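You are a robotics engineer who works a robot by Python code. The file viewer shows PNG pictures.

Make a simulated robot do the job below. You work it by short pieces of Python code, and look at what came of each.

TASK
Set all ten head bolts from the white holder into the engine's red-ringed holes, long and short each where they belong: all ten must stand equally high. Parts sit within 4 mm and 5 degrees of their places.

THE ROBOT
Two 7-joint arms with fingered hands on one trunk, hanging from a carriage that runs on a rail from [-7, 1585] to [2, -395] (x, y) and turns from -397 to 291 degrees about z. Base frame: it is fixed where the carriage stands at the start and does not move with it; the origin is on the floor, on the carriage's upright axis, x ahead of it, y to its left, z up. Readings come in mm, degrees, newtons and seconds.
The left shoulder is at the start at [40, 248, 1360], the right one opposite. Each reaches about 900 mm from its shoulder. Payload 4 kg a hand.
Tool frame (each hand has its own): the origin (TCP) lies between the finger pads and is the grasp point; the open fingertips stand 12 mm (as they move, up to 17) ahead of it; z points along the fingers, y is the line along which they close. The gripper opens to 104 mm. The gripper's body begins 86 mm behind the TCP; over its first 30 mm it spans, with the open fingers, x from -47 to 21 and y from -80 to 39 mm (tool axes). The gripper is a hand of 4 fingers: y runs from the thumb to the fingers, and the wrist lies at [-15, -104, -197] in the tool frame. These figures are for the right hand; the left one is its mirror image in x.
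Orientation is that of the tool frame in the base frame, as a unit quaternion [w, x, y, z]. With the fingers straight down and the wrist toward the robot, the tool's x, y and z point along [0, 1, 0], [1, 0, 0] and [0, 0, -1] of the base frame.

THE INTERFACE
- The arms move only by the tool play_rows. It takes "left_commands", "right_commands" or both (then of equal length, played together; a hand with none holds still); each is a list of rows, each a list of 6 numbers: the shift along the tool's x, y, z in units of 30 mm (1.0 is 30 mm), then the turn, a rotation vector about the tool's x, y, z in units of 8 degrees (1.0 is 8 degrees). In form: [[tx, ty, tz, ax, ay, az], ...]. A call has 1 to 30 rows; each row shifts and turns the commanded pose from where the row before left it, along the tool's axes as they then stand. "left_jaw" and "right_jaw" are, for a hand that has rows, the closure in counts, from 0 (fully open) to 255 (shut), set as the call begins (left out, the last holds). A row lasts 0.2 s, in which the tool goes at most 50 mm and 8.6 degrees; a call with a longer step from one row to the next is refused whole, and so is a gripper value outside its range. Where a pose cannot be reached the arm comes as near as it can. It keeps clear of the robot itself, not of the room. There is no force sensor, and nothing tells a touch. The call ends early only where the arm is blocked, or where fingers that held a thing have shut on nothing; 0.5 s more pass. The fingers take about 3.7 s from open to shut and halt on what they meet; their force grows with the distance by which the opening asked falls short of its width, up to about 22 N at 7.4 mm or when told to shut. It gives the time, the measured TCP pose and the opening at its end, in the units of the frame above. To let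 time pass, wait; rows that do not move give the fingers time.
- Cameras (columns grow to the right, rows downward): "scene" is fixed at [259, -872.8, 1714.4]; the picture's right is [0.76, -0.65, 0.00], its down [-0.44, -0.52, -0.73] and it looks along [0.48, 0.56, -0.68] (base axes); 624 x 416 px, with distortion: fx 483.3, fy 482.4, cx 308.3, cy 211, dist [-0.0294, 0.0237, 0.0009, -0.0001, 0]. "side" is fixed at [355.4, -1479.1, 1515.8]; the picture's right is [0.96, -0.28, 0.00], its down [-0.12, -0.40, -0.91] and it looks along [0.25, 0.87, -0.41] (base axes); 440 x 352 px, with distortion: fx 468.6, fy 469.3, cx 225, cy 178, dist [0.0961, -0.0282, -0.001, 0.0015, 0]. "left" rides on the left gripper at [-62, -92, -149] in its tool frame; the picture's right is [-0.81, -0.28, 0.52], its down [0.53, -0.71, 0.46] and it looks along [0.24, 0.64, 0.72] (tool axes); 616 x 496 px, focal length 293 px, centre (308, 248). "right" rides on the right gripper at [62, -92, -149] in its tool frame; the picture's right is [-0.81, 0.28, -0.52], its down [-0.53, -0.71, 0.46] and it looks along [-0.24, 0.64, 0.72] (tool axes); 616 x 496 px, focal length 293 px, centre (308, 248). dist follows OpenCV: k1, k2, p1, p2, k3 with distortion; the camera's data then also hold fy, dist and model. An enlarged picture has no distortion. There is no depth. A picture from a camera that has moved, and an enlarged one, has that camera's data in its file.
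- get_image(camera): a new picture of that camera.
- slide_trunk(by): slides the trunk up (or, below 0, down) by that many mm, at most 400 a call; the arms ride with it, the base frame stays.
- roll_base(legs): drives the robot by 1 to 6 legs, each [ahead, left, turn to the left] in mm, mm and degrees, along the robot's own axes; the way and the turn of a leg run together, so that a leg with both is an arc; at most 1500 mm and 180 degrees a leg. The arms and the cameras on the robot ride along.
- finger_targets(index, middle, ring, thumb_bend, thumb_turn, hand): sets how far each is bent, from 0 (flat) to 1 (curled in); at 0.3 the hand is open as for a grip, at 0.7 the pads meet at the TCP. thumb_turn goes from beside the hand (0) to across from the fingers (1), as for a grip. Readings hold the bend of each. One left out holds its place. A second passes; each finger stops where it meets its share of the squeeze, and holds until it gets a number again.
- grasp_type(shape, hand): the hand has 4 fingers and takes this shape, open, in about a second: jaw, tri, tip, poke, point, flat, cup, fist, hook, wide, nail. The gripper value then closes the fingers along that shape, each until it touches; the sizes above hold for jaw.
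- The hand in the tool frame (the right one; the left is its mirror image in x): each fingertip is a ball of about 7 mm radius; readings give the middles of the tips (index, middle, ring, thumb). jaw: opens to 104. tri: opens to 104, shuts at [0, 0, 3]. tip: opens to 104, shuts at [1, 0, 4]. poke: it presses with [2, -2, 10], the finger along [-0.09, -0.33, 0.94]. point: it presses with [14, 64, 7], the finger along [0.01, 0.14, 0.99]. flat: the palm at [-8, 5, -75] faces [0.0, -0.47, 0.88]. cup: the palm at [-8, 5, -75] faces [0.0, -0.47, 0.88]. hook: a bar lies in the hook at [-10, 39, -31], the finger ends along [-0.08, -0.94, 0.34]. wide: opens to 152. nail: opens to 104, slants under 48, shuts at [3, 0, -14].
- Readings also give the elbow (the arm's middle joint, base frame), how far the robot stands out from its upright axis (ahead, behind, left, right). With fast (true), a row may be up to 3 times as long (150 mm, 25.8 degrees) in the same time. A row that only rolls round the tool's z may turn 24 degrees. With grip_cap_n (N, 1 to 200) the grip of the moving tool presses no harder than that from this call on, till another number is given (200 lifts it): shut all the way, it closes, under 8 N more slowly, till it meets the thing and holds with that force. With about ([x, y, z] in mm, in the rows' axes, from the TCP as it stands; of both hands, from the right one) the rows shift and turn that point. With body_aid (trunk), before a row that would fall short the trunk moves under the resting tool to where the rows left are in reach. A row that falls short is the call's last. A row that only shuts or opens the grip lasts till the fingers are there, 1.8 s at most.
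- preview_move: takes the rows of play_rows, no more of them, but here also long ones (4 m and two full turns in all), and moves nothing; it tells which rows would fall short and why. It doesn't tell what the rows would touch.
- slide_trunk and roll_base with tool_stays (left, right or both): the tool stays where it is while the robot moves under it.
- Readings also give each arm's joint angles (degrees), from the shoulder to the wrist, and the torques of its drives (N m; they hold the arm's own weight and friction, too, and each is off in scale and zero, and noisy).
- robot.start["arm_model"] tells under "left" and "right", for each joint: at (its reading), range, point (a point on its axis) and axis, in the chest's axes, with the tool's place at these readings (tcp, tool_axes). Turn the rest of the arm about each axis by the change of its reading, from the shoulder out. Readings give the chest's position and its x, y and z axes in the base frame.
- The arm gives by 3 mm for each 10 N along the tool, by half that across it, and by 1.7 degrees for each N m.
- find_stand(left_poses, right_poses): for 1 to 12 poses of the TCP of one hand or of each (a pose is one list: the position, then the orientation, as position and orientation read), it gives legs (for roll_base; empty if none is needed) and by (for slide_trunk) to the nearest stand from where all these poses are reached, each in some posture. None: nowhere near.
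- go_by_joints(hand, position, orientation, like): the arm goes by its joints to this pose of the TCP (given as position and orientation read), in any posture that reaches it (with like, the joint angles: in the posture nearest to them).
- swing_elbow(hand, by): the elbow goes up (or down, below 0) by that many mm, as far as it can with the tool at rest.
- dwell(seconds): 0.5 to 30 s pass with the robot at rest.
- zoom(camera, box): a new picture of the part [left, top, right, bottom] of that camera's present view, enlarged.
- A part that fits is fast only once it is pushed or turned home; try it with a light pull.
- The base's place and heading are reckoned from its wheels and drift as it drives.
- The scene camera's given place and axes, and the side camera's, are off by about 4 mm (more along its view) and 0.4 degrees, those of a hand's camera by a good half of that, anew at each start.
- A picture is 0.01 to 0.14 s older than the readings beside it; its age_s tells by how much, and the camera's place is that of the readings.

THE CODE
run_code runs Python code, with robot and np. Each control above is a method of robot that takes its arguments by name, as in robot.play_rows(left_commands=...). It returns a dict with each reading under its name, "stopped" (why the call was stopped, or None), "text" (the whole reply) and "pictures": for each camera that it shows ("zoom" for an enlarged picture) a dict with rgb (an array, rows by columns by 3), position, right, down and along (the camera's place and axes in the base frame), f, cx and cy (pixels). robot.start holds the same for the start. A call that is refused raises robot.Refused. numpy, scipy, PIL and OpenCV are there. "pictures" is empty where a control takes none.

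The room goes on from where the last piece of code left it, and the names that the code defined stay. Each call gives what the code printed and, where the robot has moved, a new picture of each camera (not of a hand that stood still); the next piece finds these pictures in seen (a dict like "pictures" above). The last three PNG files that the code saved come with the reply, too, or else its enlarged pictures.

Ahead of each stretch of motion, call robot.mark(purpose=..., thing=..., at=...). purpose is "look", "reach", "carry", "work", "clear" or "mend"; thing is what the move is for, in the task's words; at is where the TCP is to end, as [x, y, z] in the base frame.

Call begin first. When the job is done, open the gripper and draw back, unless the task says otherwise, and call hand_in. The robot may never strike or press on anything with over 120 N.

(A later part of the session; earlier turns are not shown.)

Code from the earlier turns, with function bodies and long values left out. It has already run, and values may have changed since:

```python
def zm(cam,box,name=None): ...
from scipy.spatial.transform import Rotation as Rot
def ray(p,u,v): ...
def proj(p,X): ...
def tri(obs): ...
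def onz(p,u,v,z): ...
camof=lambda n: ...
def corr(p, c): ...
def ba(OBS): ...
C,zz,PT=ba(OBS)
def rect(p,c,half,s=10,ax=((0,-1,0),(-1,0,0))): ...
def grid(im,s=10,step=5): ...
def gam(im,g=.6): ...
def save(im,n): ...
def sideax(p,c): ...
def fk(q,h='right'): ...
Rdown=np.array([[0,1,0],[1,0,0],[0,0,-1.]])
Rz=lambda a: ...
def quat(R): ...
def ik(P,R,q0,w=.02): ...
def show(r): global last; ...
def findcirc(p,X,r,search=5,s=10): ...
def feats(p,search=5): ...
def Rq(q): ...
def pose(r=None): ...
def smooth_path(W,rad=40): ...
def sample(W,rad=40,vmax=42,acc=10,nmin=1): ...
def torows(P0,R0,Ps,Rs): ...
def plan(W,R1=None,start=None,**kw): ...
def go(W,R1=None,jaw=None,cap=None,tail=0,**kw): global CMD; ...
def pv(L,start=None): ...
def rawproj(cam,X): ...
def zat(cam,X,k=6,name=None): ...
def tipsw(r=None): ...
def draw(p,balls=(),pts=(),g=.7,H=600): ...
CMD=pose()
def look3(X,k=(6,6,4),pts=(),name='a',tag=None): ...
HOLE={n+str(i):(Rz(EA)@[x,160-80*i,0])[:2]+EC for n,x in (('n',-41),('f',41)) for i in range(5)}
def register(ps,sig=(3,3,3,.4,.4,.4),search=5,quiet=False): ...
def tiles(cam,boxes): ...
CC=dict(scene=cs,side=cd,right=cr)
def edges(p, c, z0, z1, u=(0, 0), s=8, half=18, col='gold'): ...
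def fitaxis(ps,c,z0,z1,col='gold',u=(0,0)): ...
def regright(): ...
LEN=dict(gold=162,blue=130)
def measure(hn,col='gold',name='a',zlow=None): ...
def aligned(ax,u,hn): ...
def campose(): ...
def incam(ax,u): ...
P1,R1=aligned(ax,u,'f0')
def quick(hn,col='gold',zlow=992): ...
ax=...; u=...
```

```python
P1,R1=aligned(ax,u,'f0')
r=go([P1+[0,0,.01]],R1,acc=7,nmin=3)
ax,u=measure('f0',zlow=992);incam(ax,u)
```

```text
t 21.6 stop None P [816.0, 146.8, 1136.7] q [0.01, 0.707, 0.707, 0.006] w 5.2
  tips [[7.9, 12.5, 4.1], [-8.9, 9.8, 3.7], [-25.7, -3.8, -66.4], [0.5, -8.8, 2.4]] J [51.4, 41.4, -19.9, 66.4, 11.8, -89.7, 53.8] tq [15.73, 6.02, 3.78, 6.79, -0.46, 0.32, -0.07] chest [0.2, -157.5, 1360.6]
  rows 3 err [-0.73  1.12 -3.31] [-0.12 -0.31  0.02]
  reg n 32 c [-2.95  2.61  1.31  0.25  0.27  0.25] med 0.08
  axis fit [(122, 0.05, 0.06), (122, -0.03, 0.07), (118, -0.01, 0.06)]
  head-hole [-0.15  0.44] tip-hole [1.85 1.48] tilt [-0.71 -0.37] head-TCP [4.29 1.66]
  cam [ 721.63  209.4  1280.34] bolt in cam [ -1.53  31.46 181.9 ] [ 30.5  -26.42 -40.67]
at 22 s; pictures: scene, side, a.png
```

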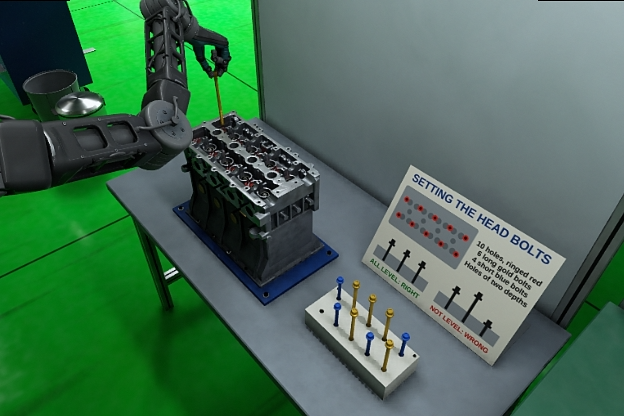

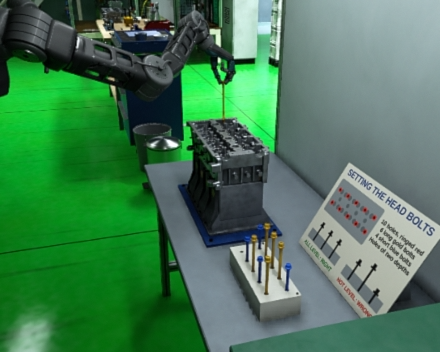

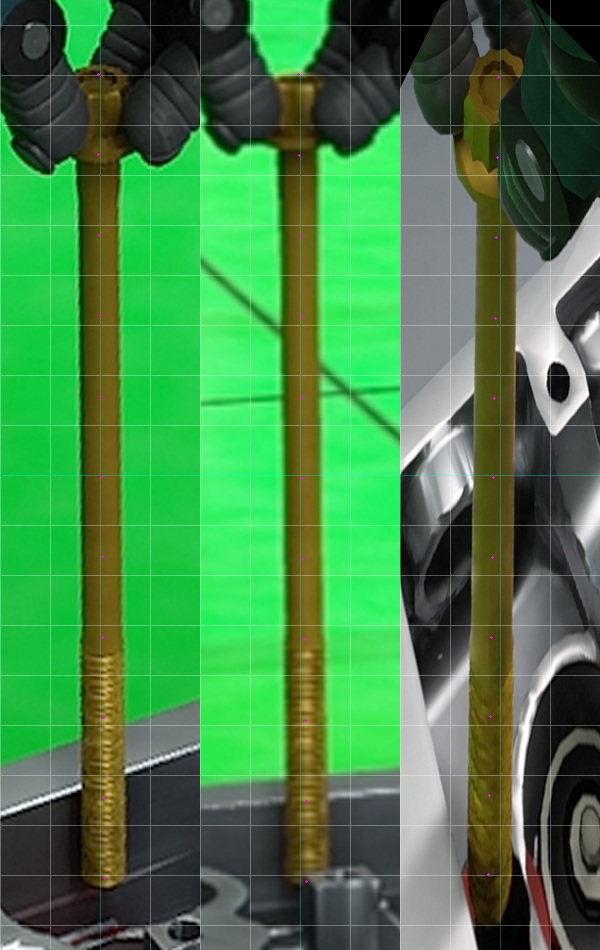

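```python
def rowsto(Ps,R1=None,**a):
    global CMD
    R1=CMD[1] if R1 is None else R1
    Ps=[np.array(p,float) for p in Ps]
    r=robot.play_rows(right_commands=torows(*CMD,Ps,[R1]*len(Ps)),**a);CMD=(Ps[-1],R1);show(r)
    P,R=pose();print('  rows',len(Ps),'err',P-CMD[0],np.degrees(Rot.from_matrix(R@CMD[1].T).as_rotvec()))
    if r['stopped']: print(r['text'])
    return r
P1=CMD[0]+[-1.3,-1.3,0]
robot.mark(purpose='carry',thing='long gold head bolt into the red-ringed hole',at=(P1-[0,0,19]).tolist())
r=rowsto([P1-[0,0,d] for d in (1,4,9,14,19)])
ax,u=measure('f0',zlow=992);incam(ax,u)
```

```text
t 22.9 stop None P [815.8, 145.5, 1118.7] q [0.01, 0.707, 0.707, 0.006] w 5.2
  tips [[9.2, 11.9, 4.1], [-8.9, 9.8, 3.7], [-25.7, -3.8, -66.4], [1.5, -8.6, 2.4]] J [49.3, 41.3, -19.6, 66.7, 11.7, -88.3, 54.8] tq [15.98, 6.69, 3.77, 6.62, -0.6, 0.48, -0.06] chest [0.0, -157.5, 1360.6]
  rows 5 err [ 0.37  1.12 -2.31] [-0.12 -0.31  0.02]
  reg n 32 c [-0.85  0.82  1.07  0.04  0.08  0.11] med 0.09
  axis fit [(103, 0.02, 0.06), (104, -0.02, 0.1), (92, 0.0, 0.1)]
  head-hole [-1.24 -0.48] tip-hole [-0.1  -0.26] tilt [-0.4  -0.08] head-TCP [3.41 2.04]
  cam [ 721.08  208.51 1263.15] bolt in cam [ -1.88  31.53 182.25] [ 30.36 -26.55 -40.7 ]
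at 23 s; pictures: scene, right, side, a.png
```

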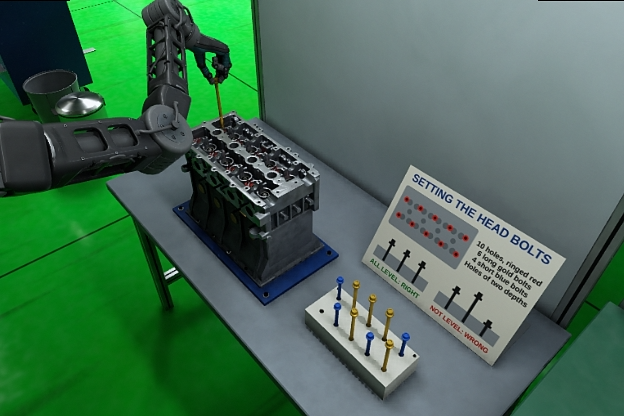

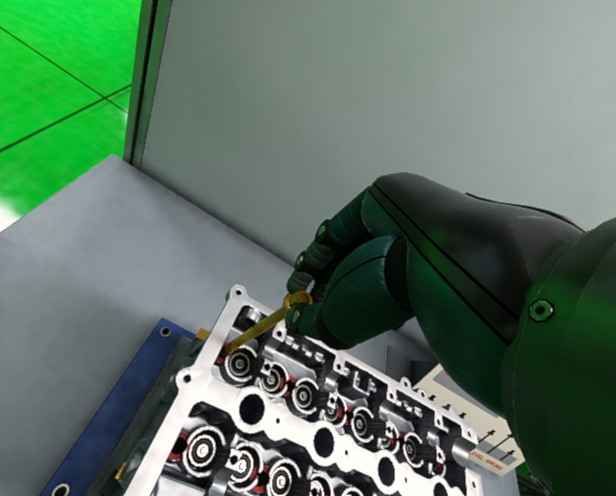

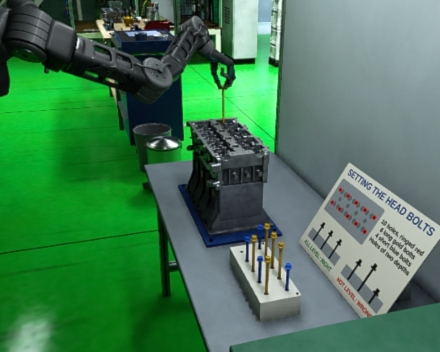

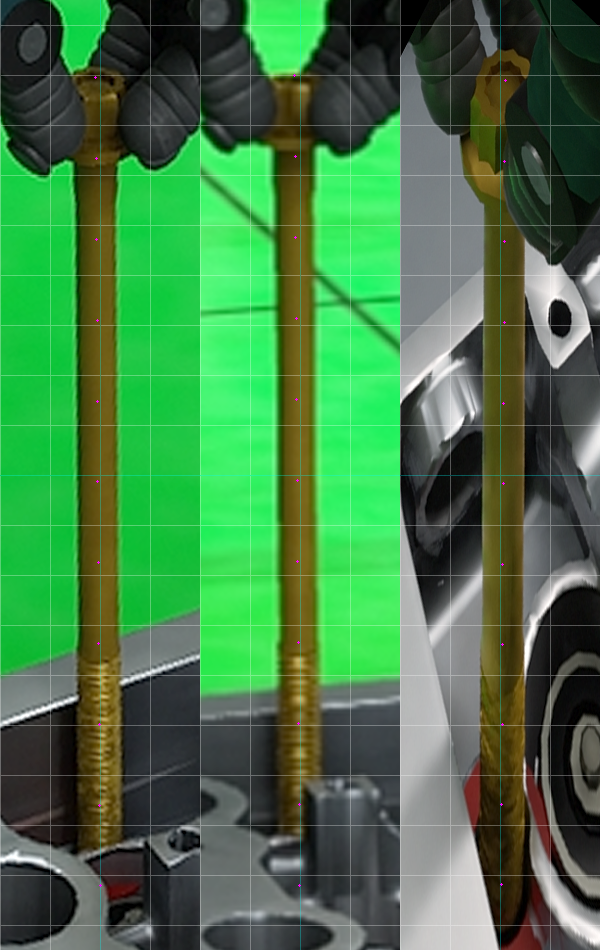

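```python
SIG=np.array([.35,.35,.15,.22,.07,.05,.03])
def fz(r,ref):
    q=np.array(r['right_joint angles']);p0=fk(q)[0]
    J=np.array([(fk(q+.01*np.eye(7)[i])[0]-p0)[2]/np.radians(.01)/1000 for i in range(7)])
    d=np.array(r['right_joint torques'])-np.array(ref['right_joint torques'])
    return float(-(J/SIG)@(d/SIG)/((J/SIG)@(J/SIG)))
P1=CMD[0]+[.8,.3,0]
robot.mark(purpose='carry',thing='long gold head bolt down to the bottom of its hole',at=(P1-[0,0,60]).tolist())
ref=last
r=rowsto([P1-[0,0,d] for d in (5,13,21,26)]);f=fz(r,ref);print('F',f)
while f<2.5 and CMD[0][2]>1012:
    if f<1:ref=last
    r=rowsto([CMD[0]-[0,0,6]]);f=fz(r,ref);print('F',f)
look3(pose()[0]-[0,0,30],k=(5,5,4))
```

```text
t 24.0 stop None P [816.0, 146.1, 1094.1] q [0.01, 0.707, 0.707, 0.006] w 5.2
  tips [[9.2, 11.9, 4.1], [-8.9, 9.8, 3.7], [-25.7, -3.8, -66.4], [1.5, -8.6, 2.4]] J [47.4, 40.7, -19.6, 65.4, 11.1, -85.6, 55.8] tq [15.3, 6.79, 3.95, 7.13, -0.58, 0.46, -0.01] chest [0.1, -157.5, 1360.6]
  rows 4 err [-0.23  1.42 -0.91] [-0.12 -0.31  0.02]
F -0.13237296981002358
t 24.6 stop None P [817.8, 144.9, 1087.0] q [0.01, 0.707, 0.707, 0.006] w 5.9
  tips [[8.6, 12.8, 3.7], [-8.9, 9.8, 3.7], [-25.7, -3.8, -66.4], [-0.5, -9.3, 3.0]] J [46.9, 40.6, -19.5, 65.1, 11.0, -84.9, 56.0] tq [15.1, 6.96, 3.73, 7.32, -0.59, 0.42, -0.04] chest [0.0, -157.5, 1360.6]
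  rows 1 err [ 1.57  0.22 -2.01] [-0.12 -0.31  0.02]
F 0.25130553432779373
t 25.1 stop None P [817.8, 146.3, 1081.8] q [0.01, 0.707, 0.707, 0.006] w 6.0
  tips [[8.2, 12.8, 3.4], [-8.9, 9.8, 3.7], [-25.7, -3.8, -66.4], [-0.5, -9.3, 3.0]] J [46.4, 40.5, -19.5, 64.8, 10.9, -84.2, 56.3] tq [14.94, 6.98, 3.67, 7.3, -0.59, 0.32, -0.04] chest [0.2, -157.4, 1360.6]
  rows 1 err [ 1.57  1.62 -1.21] [-0.12 -0.31  0.02]
F 0.38300172203948524
t 25.7 stop None P [817.4, 145.1, 1074.4] q [0.01, 0.707, 0.707, 0.006] w 6.4
  tips [[8.2, 12.8, 3.4], [-8.9, 9.8, 3.7], [-25.7, -3.8, -66.4], [-0.5, -9.3, 3.0]] J [45.9, 40.3, -19.5, 64.6, 10.8, -83.7, 56.6] tq [15.24, 6.96, 3.63, 7.35, -0.61, 0.35, -0.04] chest [0.0, -157.5, 1360.6]
  rows 1 err [ 1.17  0.42 -2.61] [-0.12 -0.31  0.02]
F -0.2331375471002869
t 26.3 stop None P [818.2, 145.9, 1069.6] q [0.009, 0.707, 0.707, 0.006] w 6.4
  tips [[8.2, 12.8, 3.4], [-8.9, 9.8, 3.7], [-25.7, -3.8, -66.4], [-0.5, -9.3, 3.0]] J [45.6, 40.8, -20.6, 64.4, 11.6, -82.9, 57.5] tq [14.84, 6.94, 3.54, 6.42, -0.65, 0.37, -0.04] chest [0.7, -157.3, 1360.4]
  rows 1 err [ 1.97  1.22 -1.41] [-0.04 -0.23  0.02]
F 0.6999403172790077
t 26.8 stop None P [816.6, 145.9, 1063.2] q [0.01, 0.707, 0.707, 0.006] w 6.4
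  tips [[8.2, 12.8, 3.4], [-8.9, 9.8, 3.7], [-25.7, -3.8, -66.4], [-0.5, -9.3, 3.0]] J [45.3, 40.6, -20.7, 64.0, 11.4, -82.2, 57.8] tq [15.13, 6.89, 3.67, 6.54, -0.66, 0.37, -0.03] chest [0.5, -157.4, 1360.3]
  rows 1 err [ 0.37  1.22 -1.81] [-0.12 -0.31  0.02]
F -0.33286243106367636
t 27.3 stop None P [816.9, 146.5, 1057.7] q [0.01, 0.707, 0.707, 0.006] w 6.4
  tips [[8.2, 12.8, 3.4], [-8.9, 9.8, 3.7], [-25.7, -3.8, -66.4], [-0.5, -9.3, 3.0]] J [45.0, 40.3, -20.7, 63.5, 11.2, -81.6, 58.0] tq [14.87, 6.98, 3.66, 6.7, -0.66, 0.37, -0.02] chest [0.6, -157.4, 1360.3]
  rows 1 err [ 0.67  1.82 -1.31] [-0.12 -0.31  0.02]
F 0.0070478524316957515
t 27.9 stop None P [815.4, 145.2, 1049.3] q [0.01, 0.707, 0.707, 0.006] w 6.4
  tips [[8.2, 12.8, 3.4], [-8.9, 9.8, 3.7], [-25.7, -3.8, -66.4], [-0.5, -9.3, 3.0]] J [44.5, 40.2, -20.7, 63.2, 11.0, -80.9, 58.3] tq [15.41, 6.91, 3.62, 6.8, -0.68, 0.36, -0.09] chest [0.6, -157.4, 1360.3]
  rows 1 err [-0.83  0.52 -3.71] [-0.12 -0.31  0.02]
F -0.19959177187108904
t 28.4 stop None P [817.1, 146.4, 1045.5] q [0.01, 0.707, 0.707, 0.006] w 6.4
  tips [[8.6, 11.1, 3.4], [-8.9, 9.8, 3.7], [-25.7, -3.8, -66.4], [-0.5, -9.3, 3.0]] J [44.2, 40.0, -20.7, 62.8, 10.8, -80.3, 58.5] tq [14.85, 7.28, 3.79, 7.23, -0.65, 0.28, -0.01] chest [0.5, -157.4, 1360.3]
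  rows 1 err [ 0.87  1.72 -1.51] [-0.12 -0.31  0.02]
F -0.04977353019382242
t 28.9 stop None P [817.1, 145.0, 1038.2] q [0.01, 0.707, 0.707, 0.006] w 6.4
  tips [[8.6, 11.1, 3.4], [-8.9, 9.8, 3.7], [-25.7, -3.8, -66.4], [-0.5, -9.3, 3.0]] J [43.9, 39.8, -20.8, 62.2, 10.7, -79.5, 58.7] tq [14.65, 7.36, 3.65, 7.18, -0.66, 0.3, -0.05] chest [0.5, -157.3, 1360.3]
  rows 1 err [ 0.87  0.32 -2.81] [-0.12 -0.31  0.02]
F 0.20271100664500083
t 29.4 stop None P [818.2, 145.9, 1037.2] q [0.01, 0.707, 0.707, 0.007] w 6.6
  tips [[8.6, 11.1, 3.4], [-9.0, 8.6, 2.7], [-25.7, -3.8, -66.4], [-0.5, -9.3, 3.0]] J [43.9, 39.5, -20.8, 61.8, 10.5, -79.1, 58.8] tq [11.82, 5.63, 2.41, 4.3, 0.01, -0.16, -0.13] chest [1.1, -157.2, 1360.5]
  rows 1 err [1.97 1.22 2.19] [-0.04 -0.39  0.02]
F 6.659582389708055
at 29 s; pictures: scene, right, side, a.png
```

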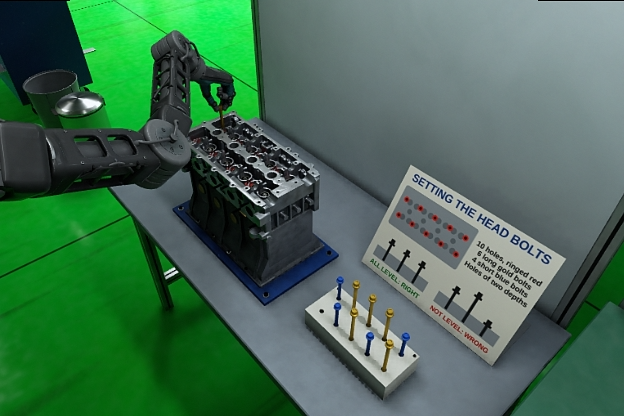

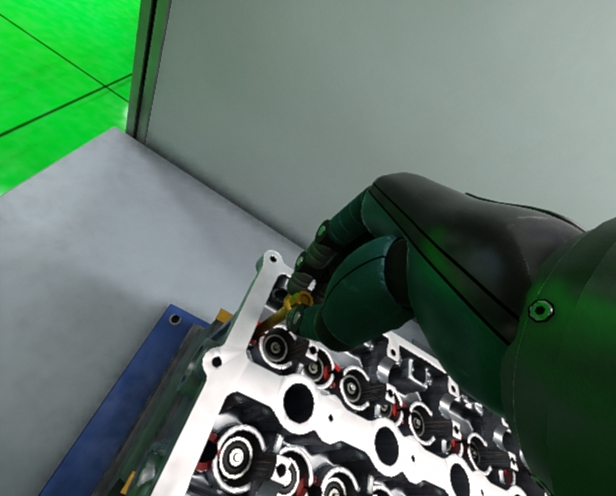

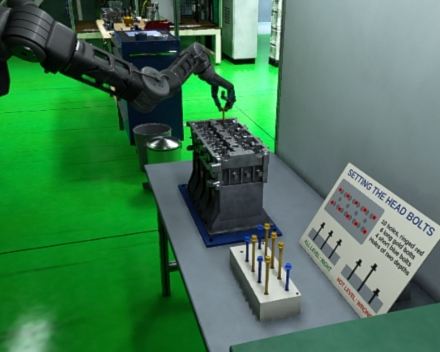

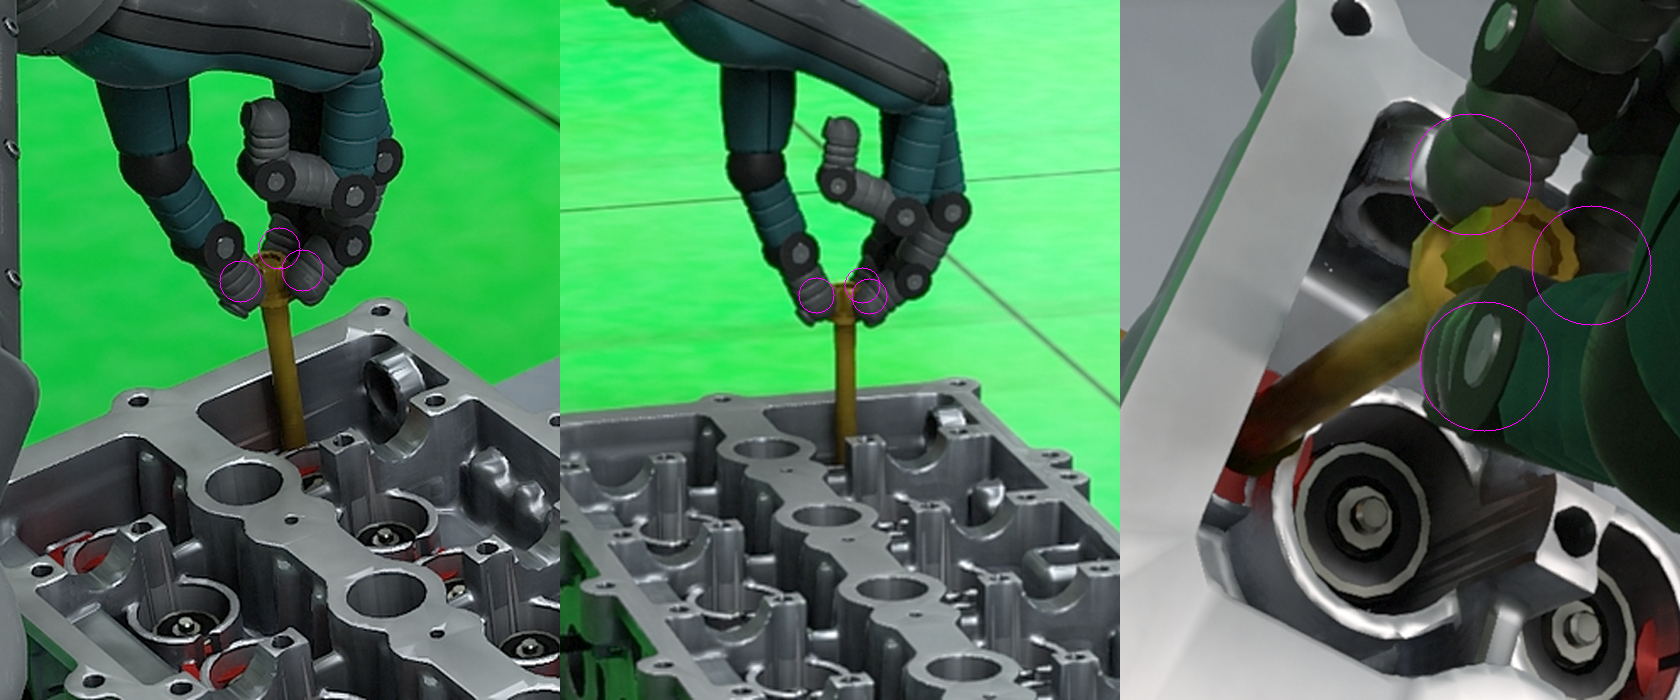

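```python
OPEN=180
def checked(W,R1=None,**kw):
    k={a:b for a,b in kw.items() if a in('rad','vmax','acc','nmin')}
    rows,_=plan(W,R1,**k);t=robot.preview_move(right_commands=rows)['text']
    if not t.startswith('every'): raise RuntimeError(t)
    return go(W,R1,**kw)
def gpos(b): return PT[b+'t']+[-1.8,.2,-.2]
def release(col):
    robot.mark(purpose='clear',thing=col+' head bolt standing in its hole',at=(CMD[0]+[0,0,3]).tolist())
    rowsto([CMD[0]+[0,0,d] for d in (2,3,3,3)],right_jaw=OPEN)
def fetch(b,col,zc=1085):
    g=gpos(b);P=CMD[0]
    robot.mark(purpose='reach',thing=col+' head bolt in the holder',at=g.tolist())
    checked([(P[0],P[1],zc),((P[0]+g[0])/2,min(-235,P[1]-90),zc),(g[0],g[1],g[2]+90),g],Rdown,rad=[25,70,60],acc=9,vmax=45)
release('long gold')
look3(pose()[0]-[0,0,20],k=(6,6,4),name='b')
if last['right_gripper_width']>22:
    fetch('F1','long gold')
    look3(pose()[0]-[0,0,15])
```

```text
t 30.7 stop None P [816.0, 146.2, 1035.9] q [0.01, 0.707, 0.707, 0.003] w 32.4
  tips [[8.9, 23.1, 4.3], [-8.8, 23.3, 4.3], [-25.2, -6.1, -55.8], [0.3, -24.0, 1.9]] J [44.0, 39.5, -20.8, 61.6, 10.6, -79.4, 58.5] tq [15.1, 6.8, 3.65, 6.76, -0.48, 0.29, -0.05] chest [0.7, -157.4, 1360.3]
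  rows 4 err [-0.23  1.52 -2.11] [-0.37 -0.07  0.02]
t 35.4 stop None P [776.0, -432.2, 867.5] q [0.003, 0.708, 0.706, 0.001] w 32.3
  tips [[8.9, 22.2, 4.1], [-8.8, 23.3, 4.3], [-24.5, -7.7, -54.7], [0.3, -24.0, 1.9]] J [-36.6, 28.4, 58.5, 78.4, 40.9, -45.5, 7.3] tq [-2.94, 10.72, 4.63, 6.13, -0.08, 0.62, -0.01] chest [0.9, -157.4, 1359.0]
  rows 21 err [-0.34 -0.78  0.23] [-0.16 -0.32 -0.16]
at 35 s; pictures: scene, right, side, b.png, a.png
```

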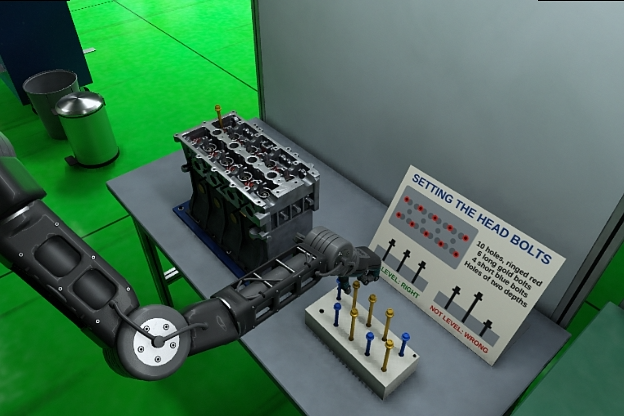

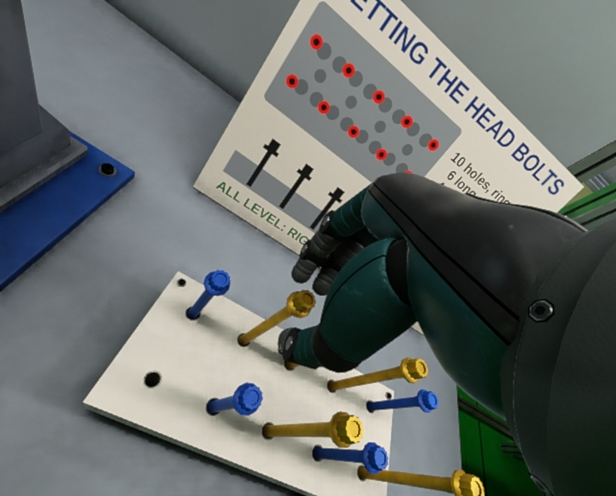

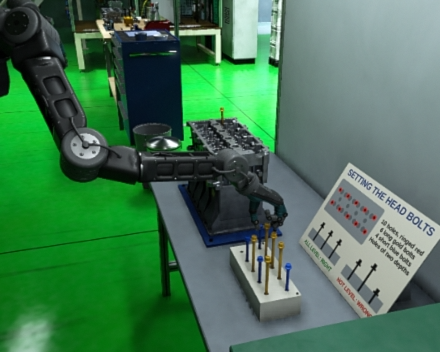

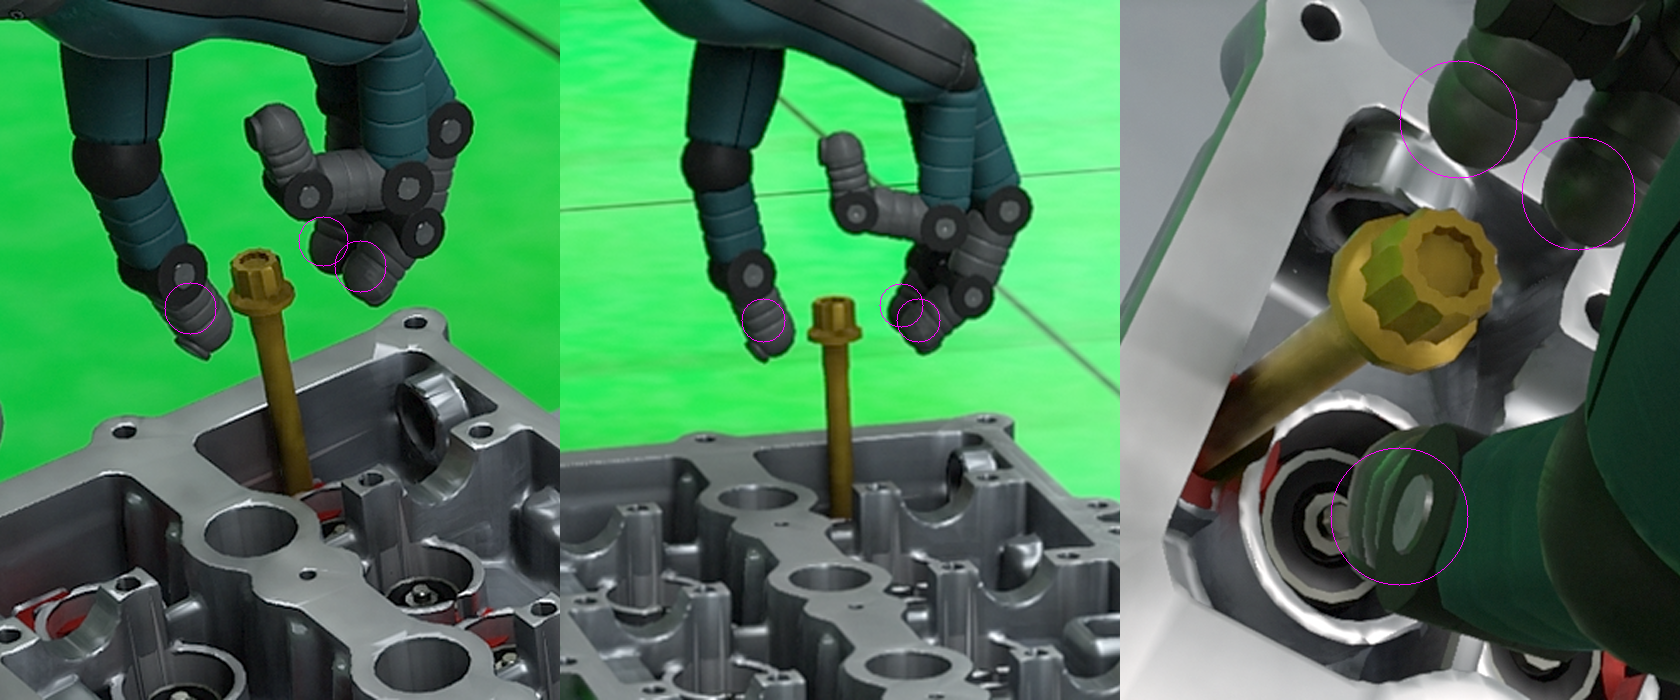

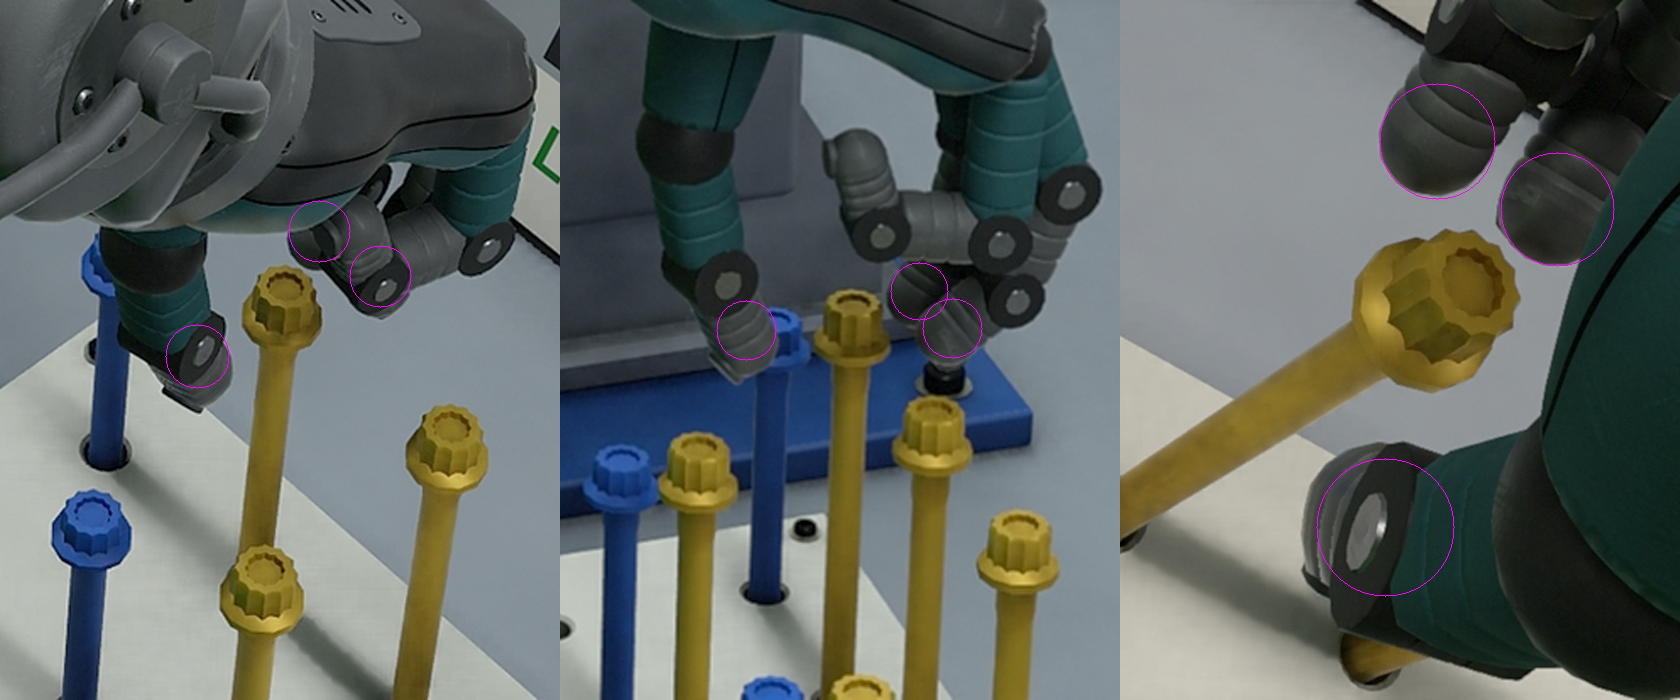

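```python
def grip():
    r=robot.play_rows(right_commands=[[0]*6],right_jaw=255,grip_cap_n=12);show(r)
    assert 3<r['right_gripper_width']<16
OFF=np.array([4.0,2.0])   # bolt head minus commanded TCP at the engine
def hoverz(hn,col): return (993 if hn[1] in '04' else 979)+LEN[col]+2
def carry(hn,col,via=None):
    P=CMD[0];h=HOLE[hn]-OFF;zt=1012+LEN[col];tg=np.r_[h,hoverz(hn,col)]
    robot.mark(purpose='carry',thing=('long gold' if col=='gold' else 'short blue')+' head bolt to a red-ringed hole',at=tg.tolist())
    if via is None:
        W=[(P[0],P[1],P[2]+150),((P[0]+2*h[0])/3,-290,zt),(h[0],h[1],zt),tg];rad=[85,55,25]
    else:
        W=[(P[0],P[1],P[2]+150),(776,-290,zt),(776,h[1]+via,zt),(h[0],h[1],zt),tg];rad=[85,55,35,20]
    checked(W,rad=rad,acc=8,vmax=45)
grip();carry('f1','gold')
ax,u=measure('f1',zlow=992);incam(ax,u)
```

```text
t 37.1 stop None P [777.5, -431.9, 868.1] q [0.005, 0.708, 0.706, 0.0] w 8.6
  tips [[9.5, 11.3, 4.1], [-9.4, 11.3, 4.3], [-25.0, -5.5, -59.5], [1.0, -10.2, 2.3]] J [-36.6, 28.4, 58.5, 78.5, 40.8, -45.5, 7.4] tq [-3.25, 9.46, 4.25, 6.03, -0.02, 0.41, -0.06] chest [1.0, -157.4, 1359.0]
t 41.9 stop None P [816.4, 66.4, 1140.9] q [-0.001, 0.709, 0.706, 0.0] w 3.3
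  tips [[9.0, 9.6, 4.1], [-8.7, 10.5, 4.9], [-25.0, -3.6, -64.8], [0.4, -8.6, 2.5]] J [-52.8, 115.8, 34.3, 80.4, 70.7, -62.6, 82.9] tq [12.5, 7.53, 5.75, -2.86, -0.65, 0.08, 0.01] chest [0.8, -157.4, 1359.5]
  rows 22 err [-0.21  0.38 -2.1 ] [ 0.08  0.08 -0.24]
  reg n 41 c [-0.32  0.81  0.8  -0.06  0.23  0.02] med 0.1
  axis fit [(106, -0.05, 0.13), (126, 0.04, 0.12), (99, 0.03, 0.1)]
  head-hole [-1.05 -1.38] tip-hole [-6.03  3.09] tilt [ 1.76 -1.58] head-TCP [3.16 0.24]
  cam [ 726.12  129.07 1287.89] bolt in cam [ -0.53  33.02 182.05] [ 31.51 -26.43 -39.89]
at 42 s; pictures: scene, right, side, a.png
```

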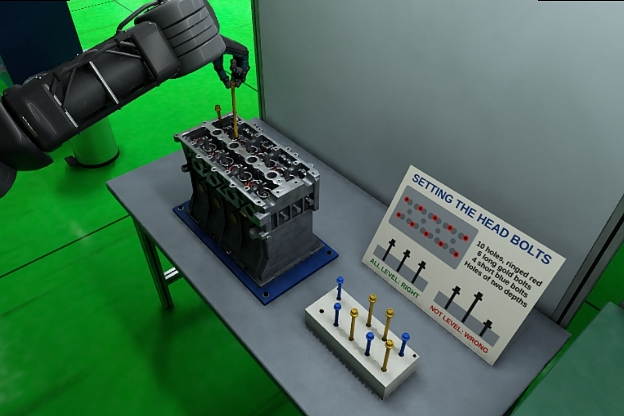

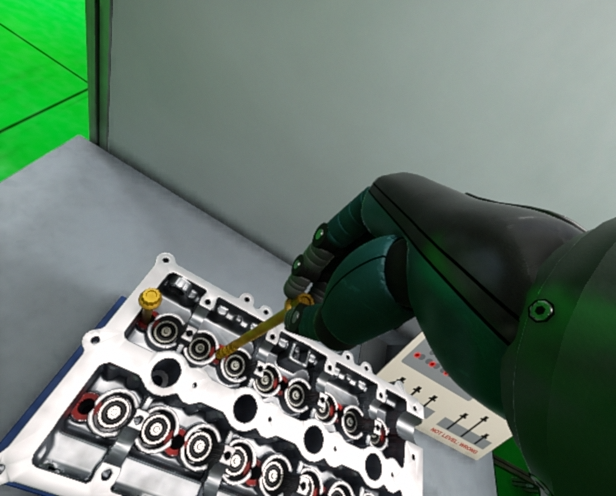

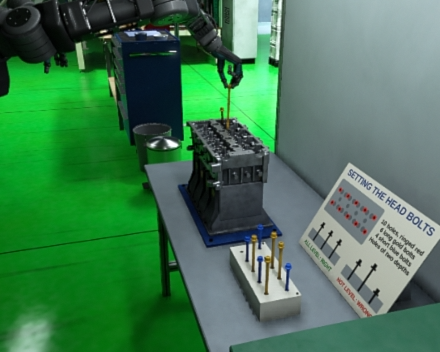

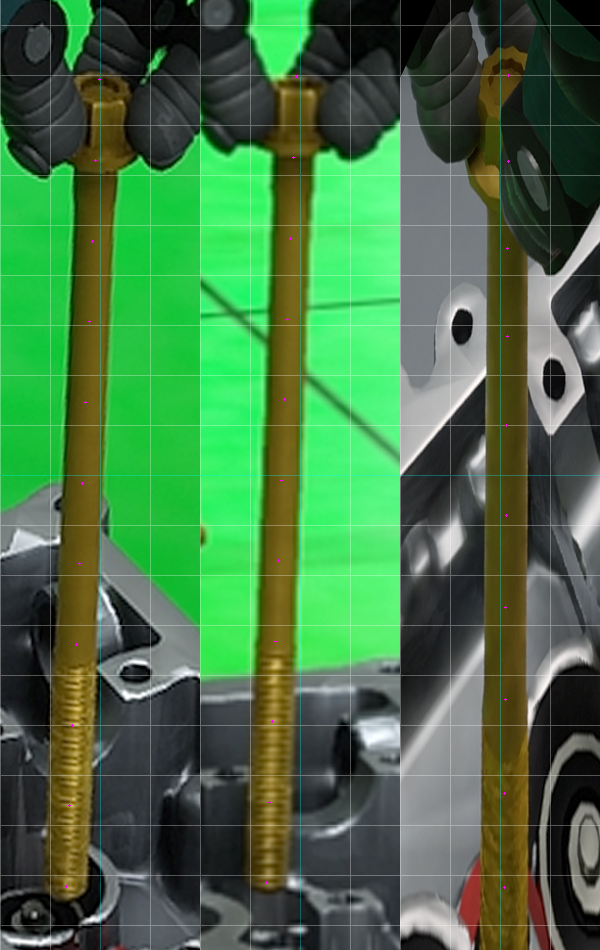

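```python
print(last['right_elbow'])
P1,R1=aligned(ax,u,'f1');P1[2]-=4
print(robot.preview_move(right_commands=torows(*CMD,[P1,np.r_[P1[:2],1030]],[R1,R1]))['text'])
robot.mark(purpose='carry',thing='long gold head bolt into the red-ringed hole',at=P1.tolist())
r=go([P1],R1,acc=7,nmin=3)
ax,u=measure('f1',zlow=992);incam(ax,u)
```

```text
[555.1, -253.1, 1435.2]
every row is in reach
right fingertips at the last pose, as now bent (base frame): [[828.0, 76.0, 1024.0], [830.0, 59.0, 1025.0], [813.0, 45.0, 1094.0], [810.0, 68.0, 1025.0]]
t 42.7 stop None P [819.7, 68.5, 1137.7] q [0.022, 0.708, 0.706, 0.001] w 3.3
  tips [[9.0, 9.6, 4.1], [-8.7, 10.5, 4.9], [-25.0, -3.6, -64.8], [0.4, -8.6, 2.5]] J [-53.6, 117.2, 33.7, 80.3, 68.9, -62.9, 84.5] tq [12.38, 7.76, 5.56, -3.73, -0.68, -0.03, -0.02] chest [0.8, -157.3, 1359.5]
  rows 3 err [ 2.03  1.09 -1.3 ] [-0.12 -0.11 -0.16]
  reg n 37 c [-0.48  0.61  0.19 -0.09 -0.05  0.06] med 0.08
  axis fit [(105, -0.07, 0.08), (123, 0.09, 0.11), (108, 0.02, 0.09)]
  head-hole [0.32 0.34] tip-hole [0.12 1.05] tilt [ 0.07 -0.25] head-TCP [ 1.23 -0.14]
  cam [ 722.85  134.33 1280.38] bolt in cam [ -0.44  33.05 182.31] [ 31.58 -26.41 -39.85]
at 43 s; pictures: scene, right, side, a.png
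```

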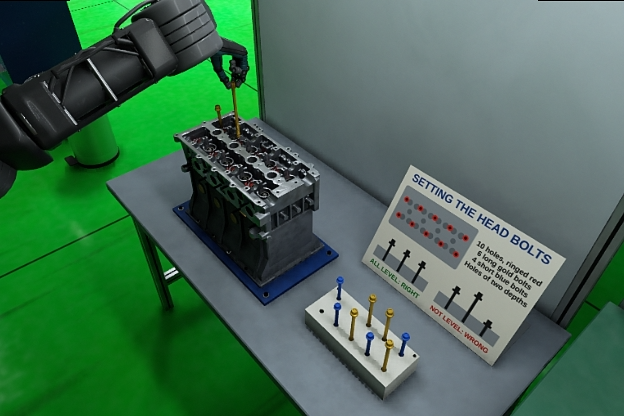

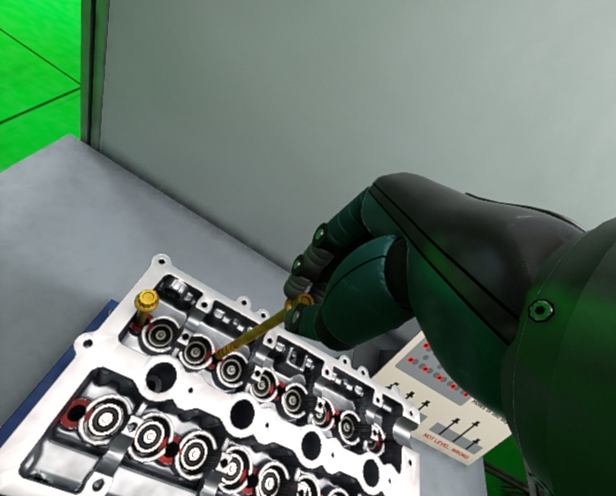

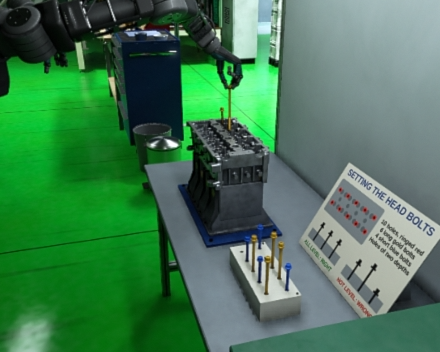

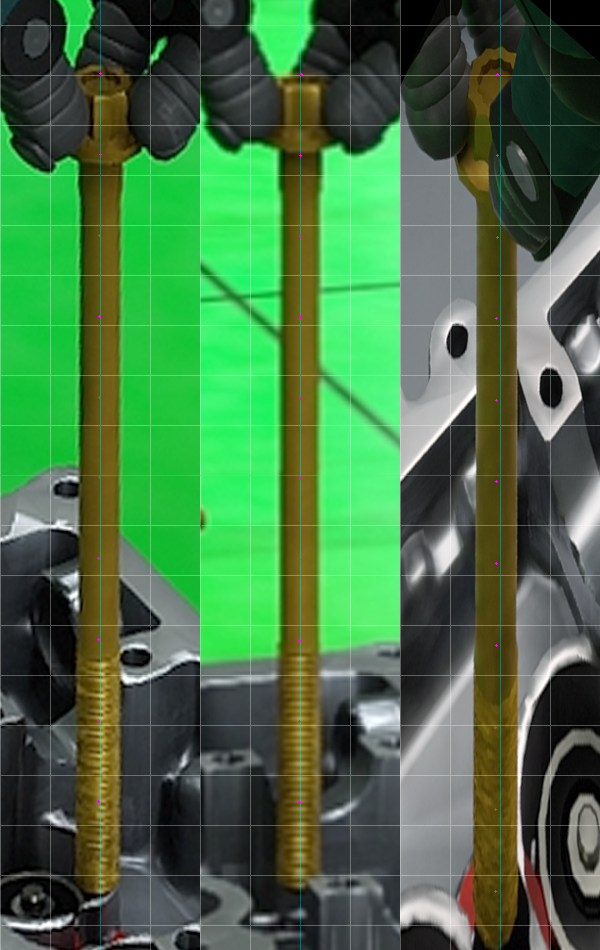

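```python
def enter(ax,hn,col):
    L=LEN[col];e=ax(pose()[0][2]-L)[:2]-HOLE[hn];P1=CMD[0]-np.r_[.85*e,0];ref=last
    D=P1[2]-(961+L+2)
    r=rowsto([P1-[0,0,D*d] for d in (.1,.35,.68,1)]);f=fz(r,ref);print('F enter',f);return f
def lower(z,dxy=(0,0)):
    ref=last;P=CMD[0];Ps,_=sample([P,np.r_[P[:2]+dxy,z+7]],acc=8,vmax=18)
    r=rowsto(list(Ps)+[Ps[-1]-[0,0,4],Ps[-1]-[0,0,7]]);f=fz(r,ref);print('F at',z,f);return f
robot.mark(purpose='carry',thing='long gold head bolt into the red-ringed hole',at=[float(CMD[0][0]),float(CMD[0][1]),1067])
f=enter(ax,'f1','gold')
if f<2.5:
    ax,u=quick('f1')
    f=lower(1067)
look3(pose()[0]-[0,0,30],k=(5,5,4))
```

```text
t 44.0 stop None P [820.3, 67.2, 1122.5] q [0.022, 0.708, 0.706, 0.001] w 1.8
  tips [[9.0, 10.8, 4.7], [-10.2, 9.3, 3.6], [-25.0, -3.6, -64.8], [3.3, -9.1, 2.8]] J [-54.0, 118.2, 31.2, 80.1, 69.4, -60.6, 86.2] tq [12.6, 7.69, 5.56, -3.92, -0.62, 0.06, -0.01] chest [1.4, -157.9, 1360.6]
  rows 4 err [ 2.74  0.68 -2.5 ] [-0.12 -0.11 -0.16]
F enter -0.09766429608760797
  axis fit [(105, -0.05, 0.07), (108, 0.07, 0.12), (77, 0.02, 0.07)]
  head-hole [1.1  0.43] tip-hole [  1.94 -13.94] tilt [-0.3   5.08]
t 45.8 stop None P [819.3, 68.7, 1069.0] q [0.021, 0.708, 0.706, 0.002] w 1.6
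  tips [[9.0, 6.0, 2.9], [-10.4, 4.7, 1.3], [-25.0, -5.3, -65.1], [2.2, -2.7, 0.8]] J [-58.3, 123.9, 23.3, 78.0, 71.5, -51.4, 93.3] tq [9.87, 5.5, 3.16, -3.2, 0.02, -0.15, -0.09] chest [0.5, -157.2, 1361.7]
  rows 7 err [1.74 2.18 2.  ] [ 0.05 -0.11 -0.16]
F at 1067 6.888621726437152
at 46 s; pictures: scene, right, side, a.png
```

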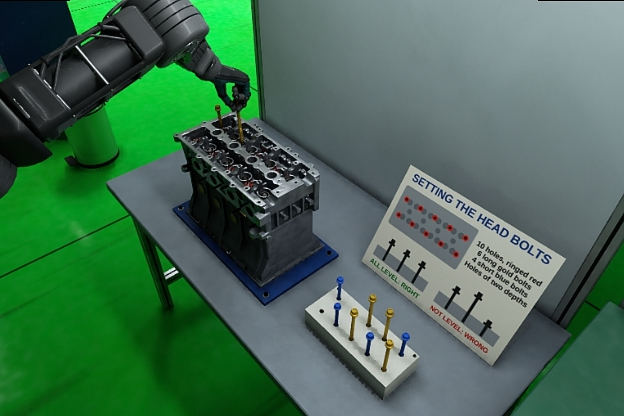

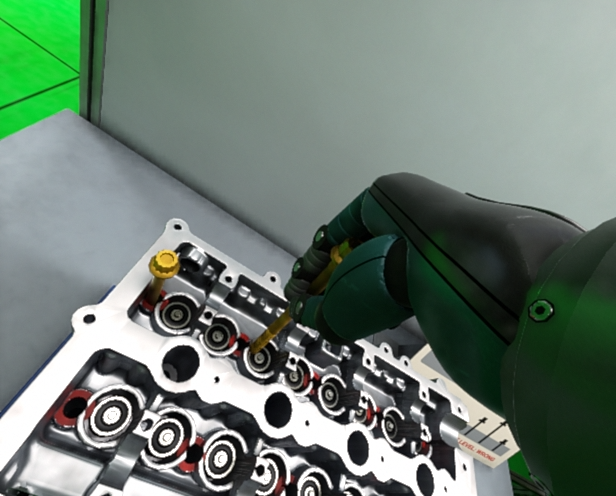

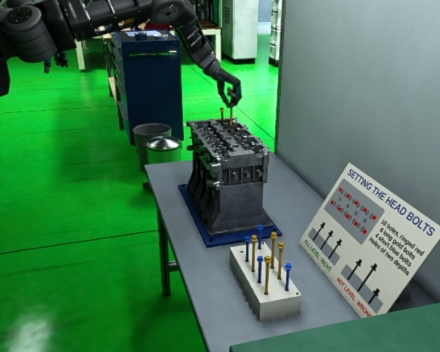

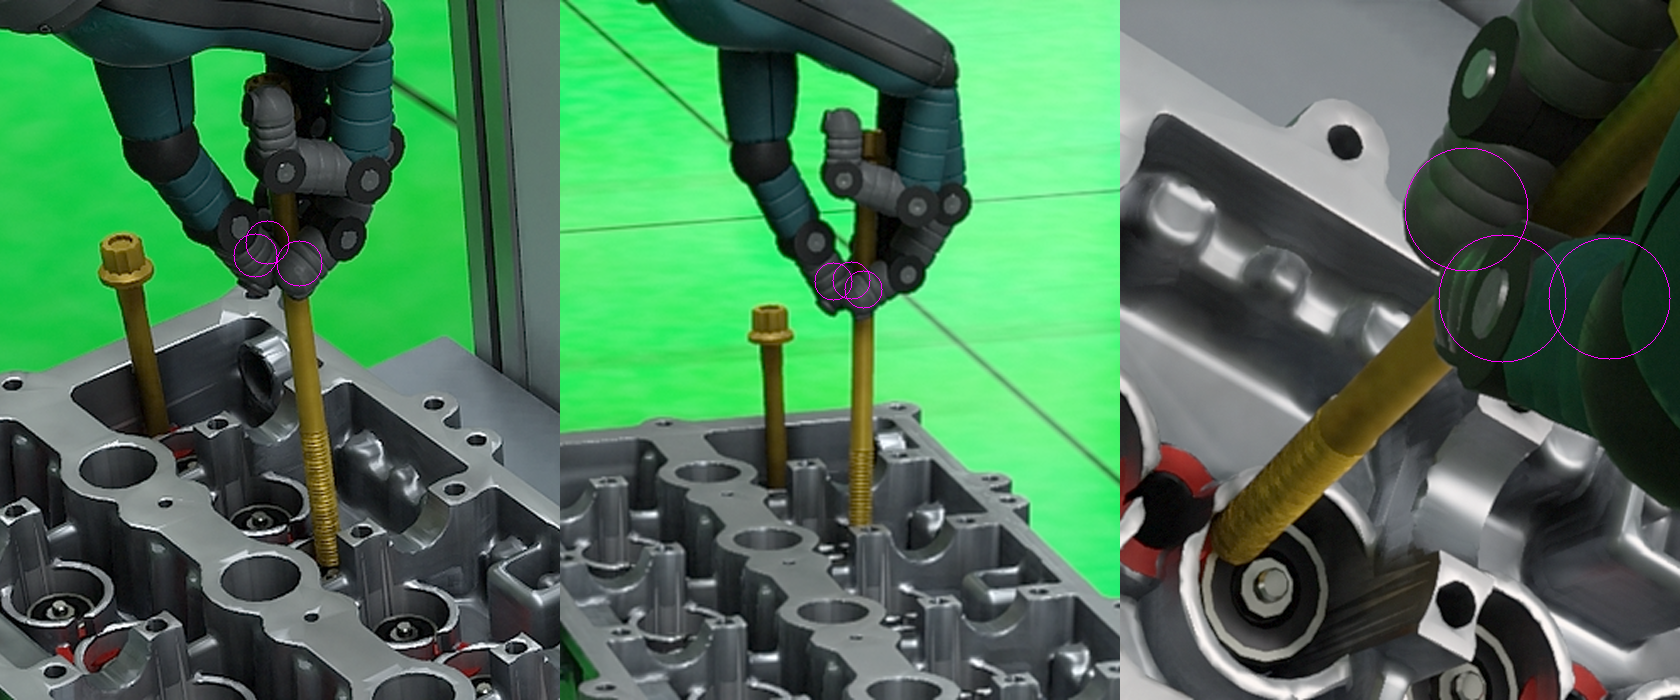

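```python
def axis_at(c,z0,z1,col='gold',u=(0,0),reg=True):
    if reg: CC['right']=regright()
    X=np.r_[c,(z0+z1)/2]
    ps=[corr(zat(cam,X,k),CC[cam]) for cam,k in [('scene',5),('side',5),('right',4.5)]]
    return fitaxis(ps,np.array(c),z0,z1,col,u)
ax,u=axis_at(HOLE['f1']+[1,-8],992,1050)
print('tilt',np.degrees(u),'at TCP',ax(1067)[:2]-HOLE['f1'],'tip',ax(960)[:2]-HOLE['f1'])
ims=[];cc=np.r_[HOLE['f1'],1045]
for cam in ('scene','side'):
    p=corr(zat(cam,cc,5),CC[cam]);ims.append(grid(gam(rect(p,cc,(50,95),6,sideax(p,cc)),.6),6,10))
save(np.hstack(ims),'a')
p=zat('right',pose()[0]+[0,0,15],4);save(draw(p,g=.45,H=900),'b')
```

```text
reg n 25 c [-1.44  1.06  1.75  0.03  0.17  0.06] med 0.09
  axis fit [(53, 0.0, 0.12), (57, 0.01, 0.12), (37, -0.01, 0.06)]
tilt [2.6  7.15] at TCP [6.45 0.31] tip [  1.6  -13.05]
at 46 s; pictures: a.png, b.png
```

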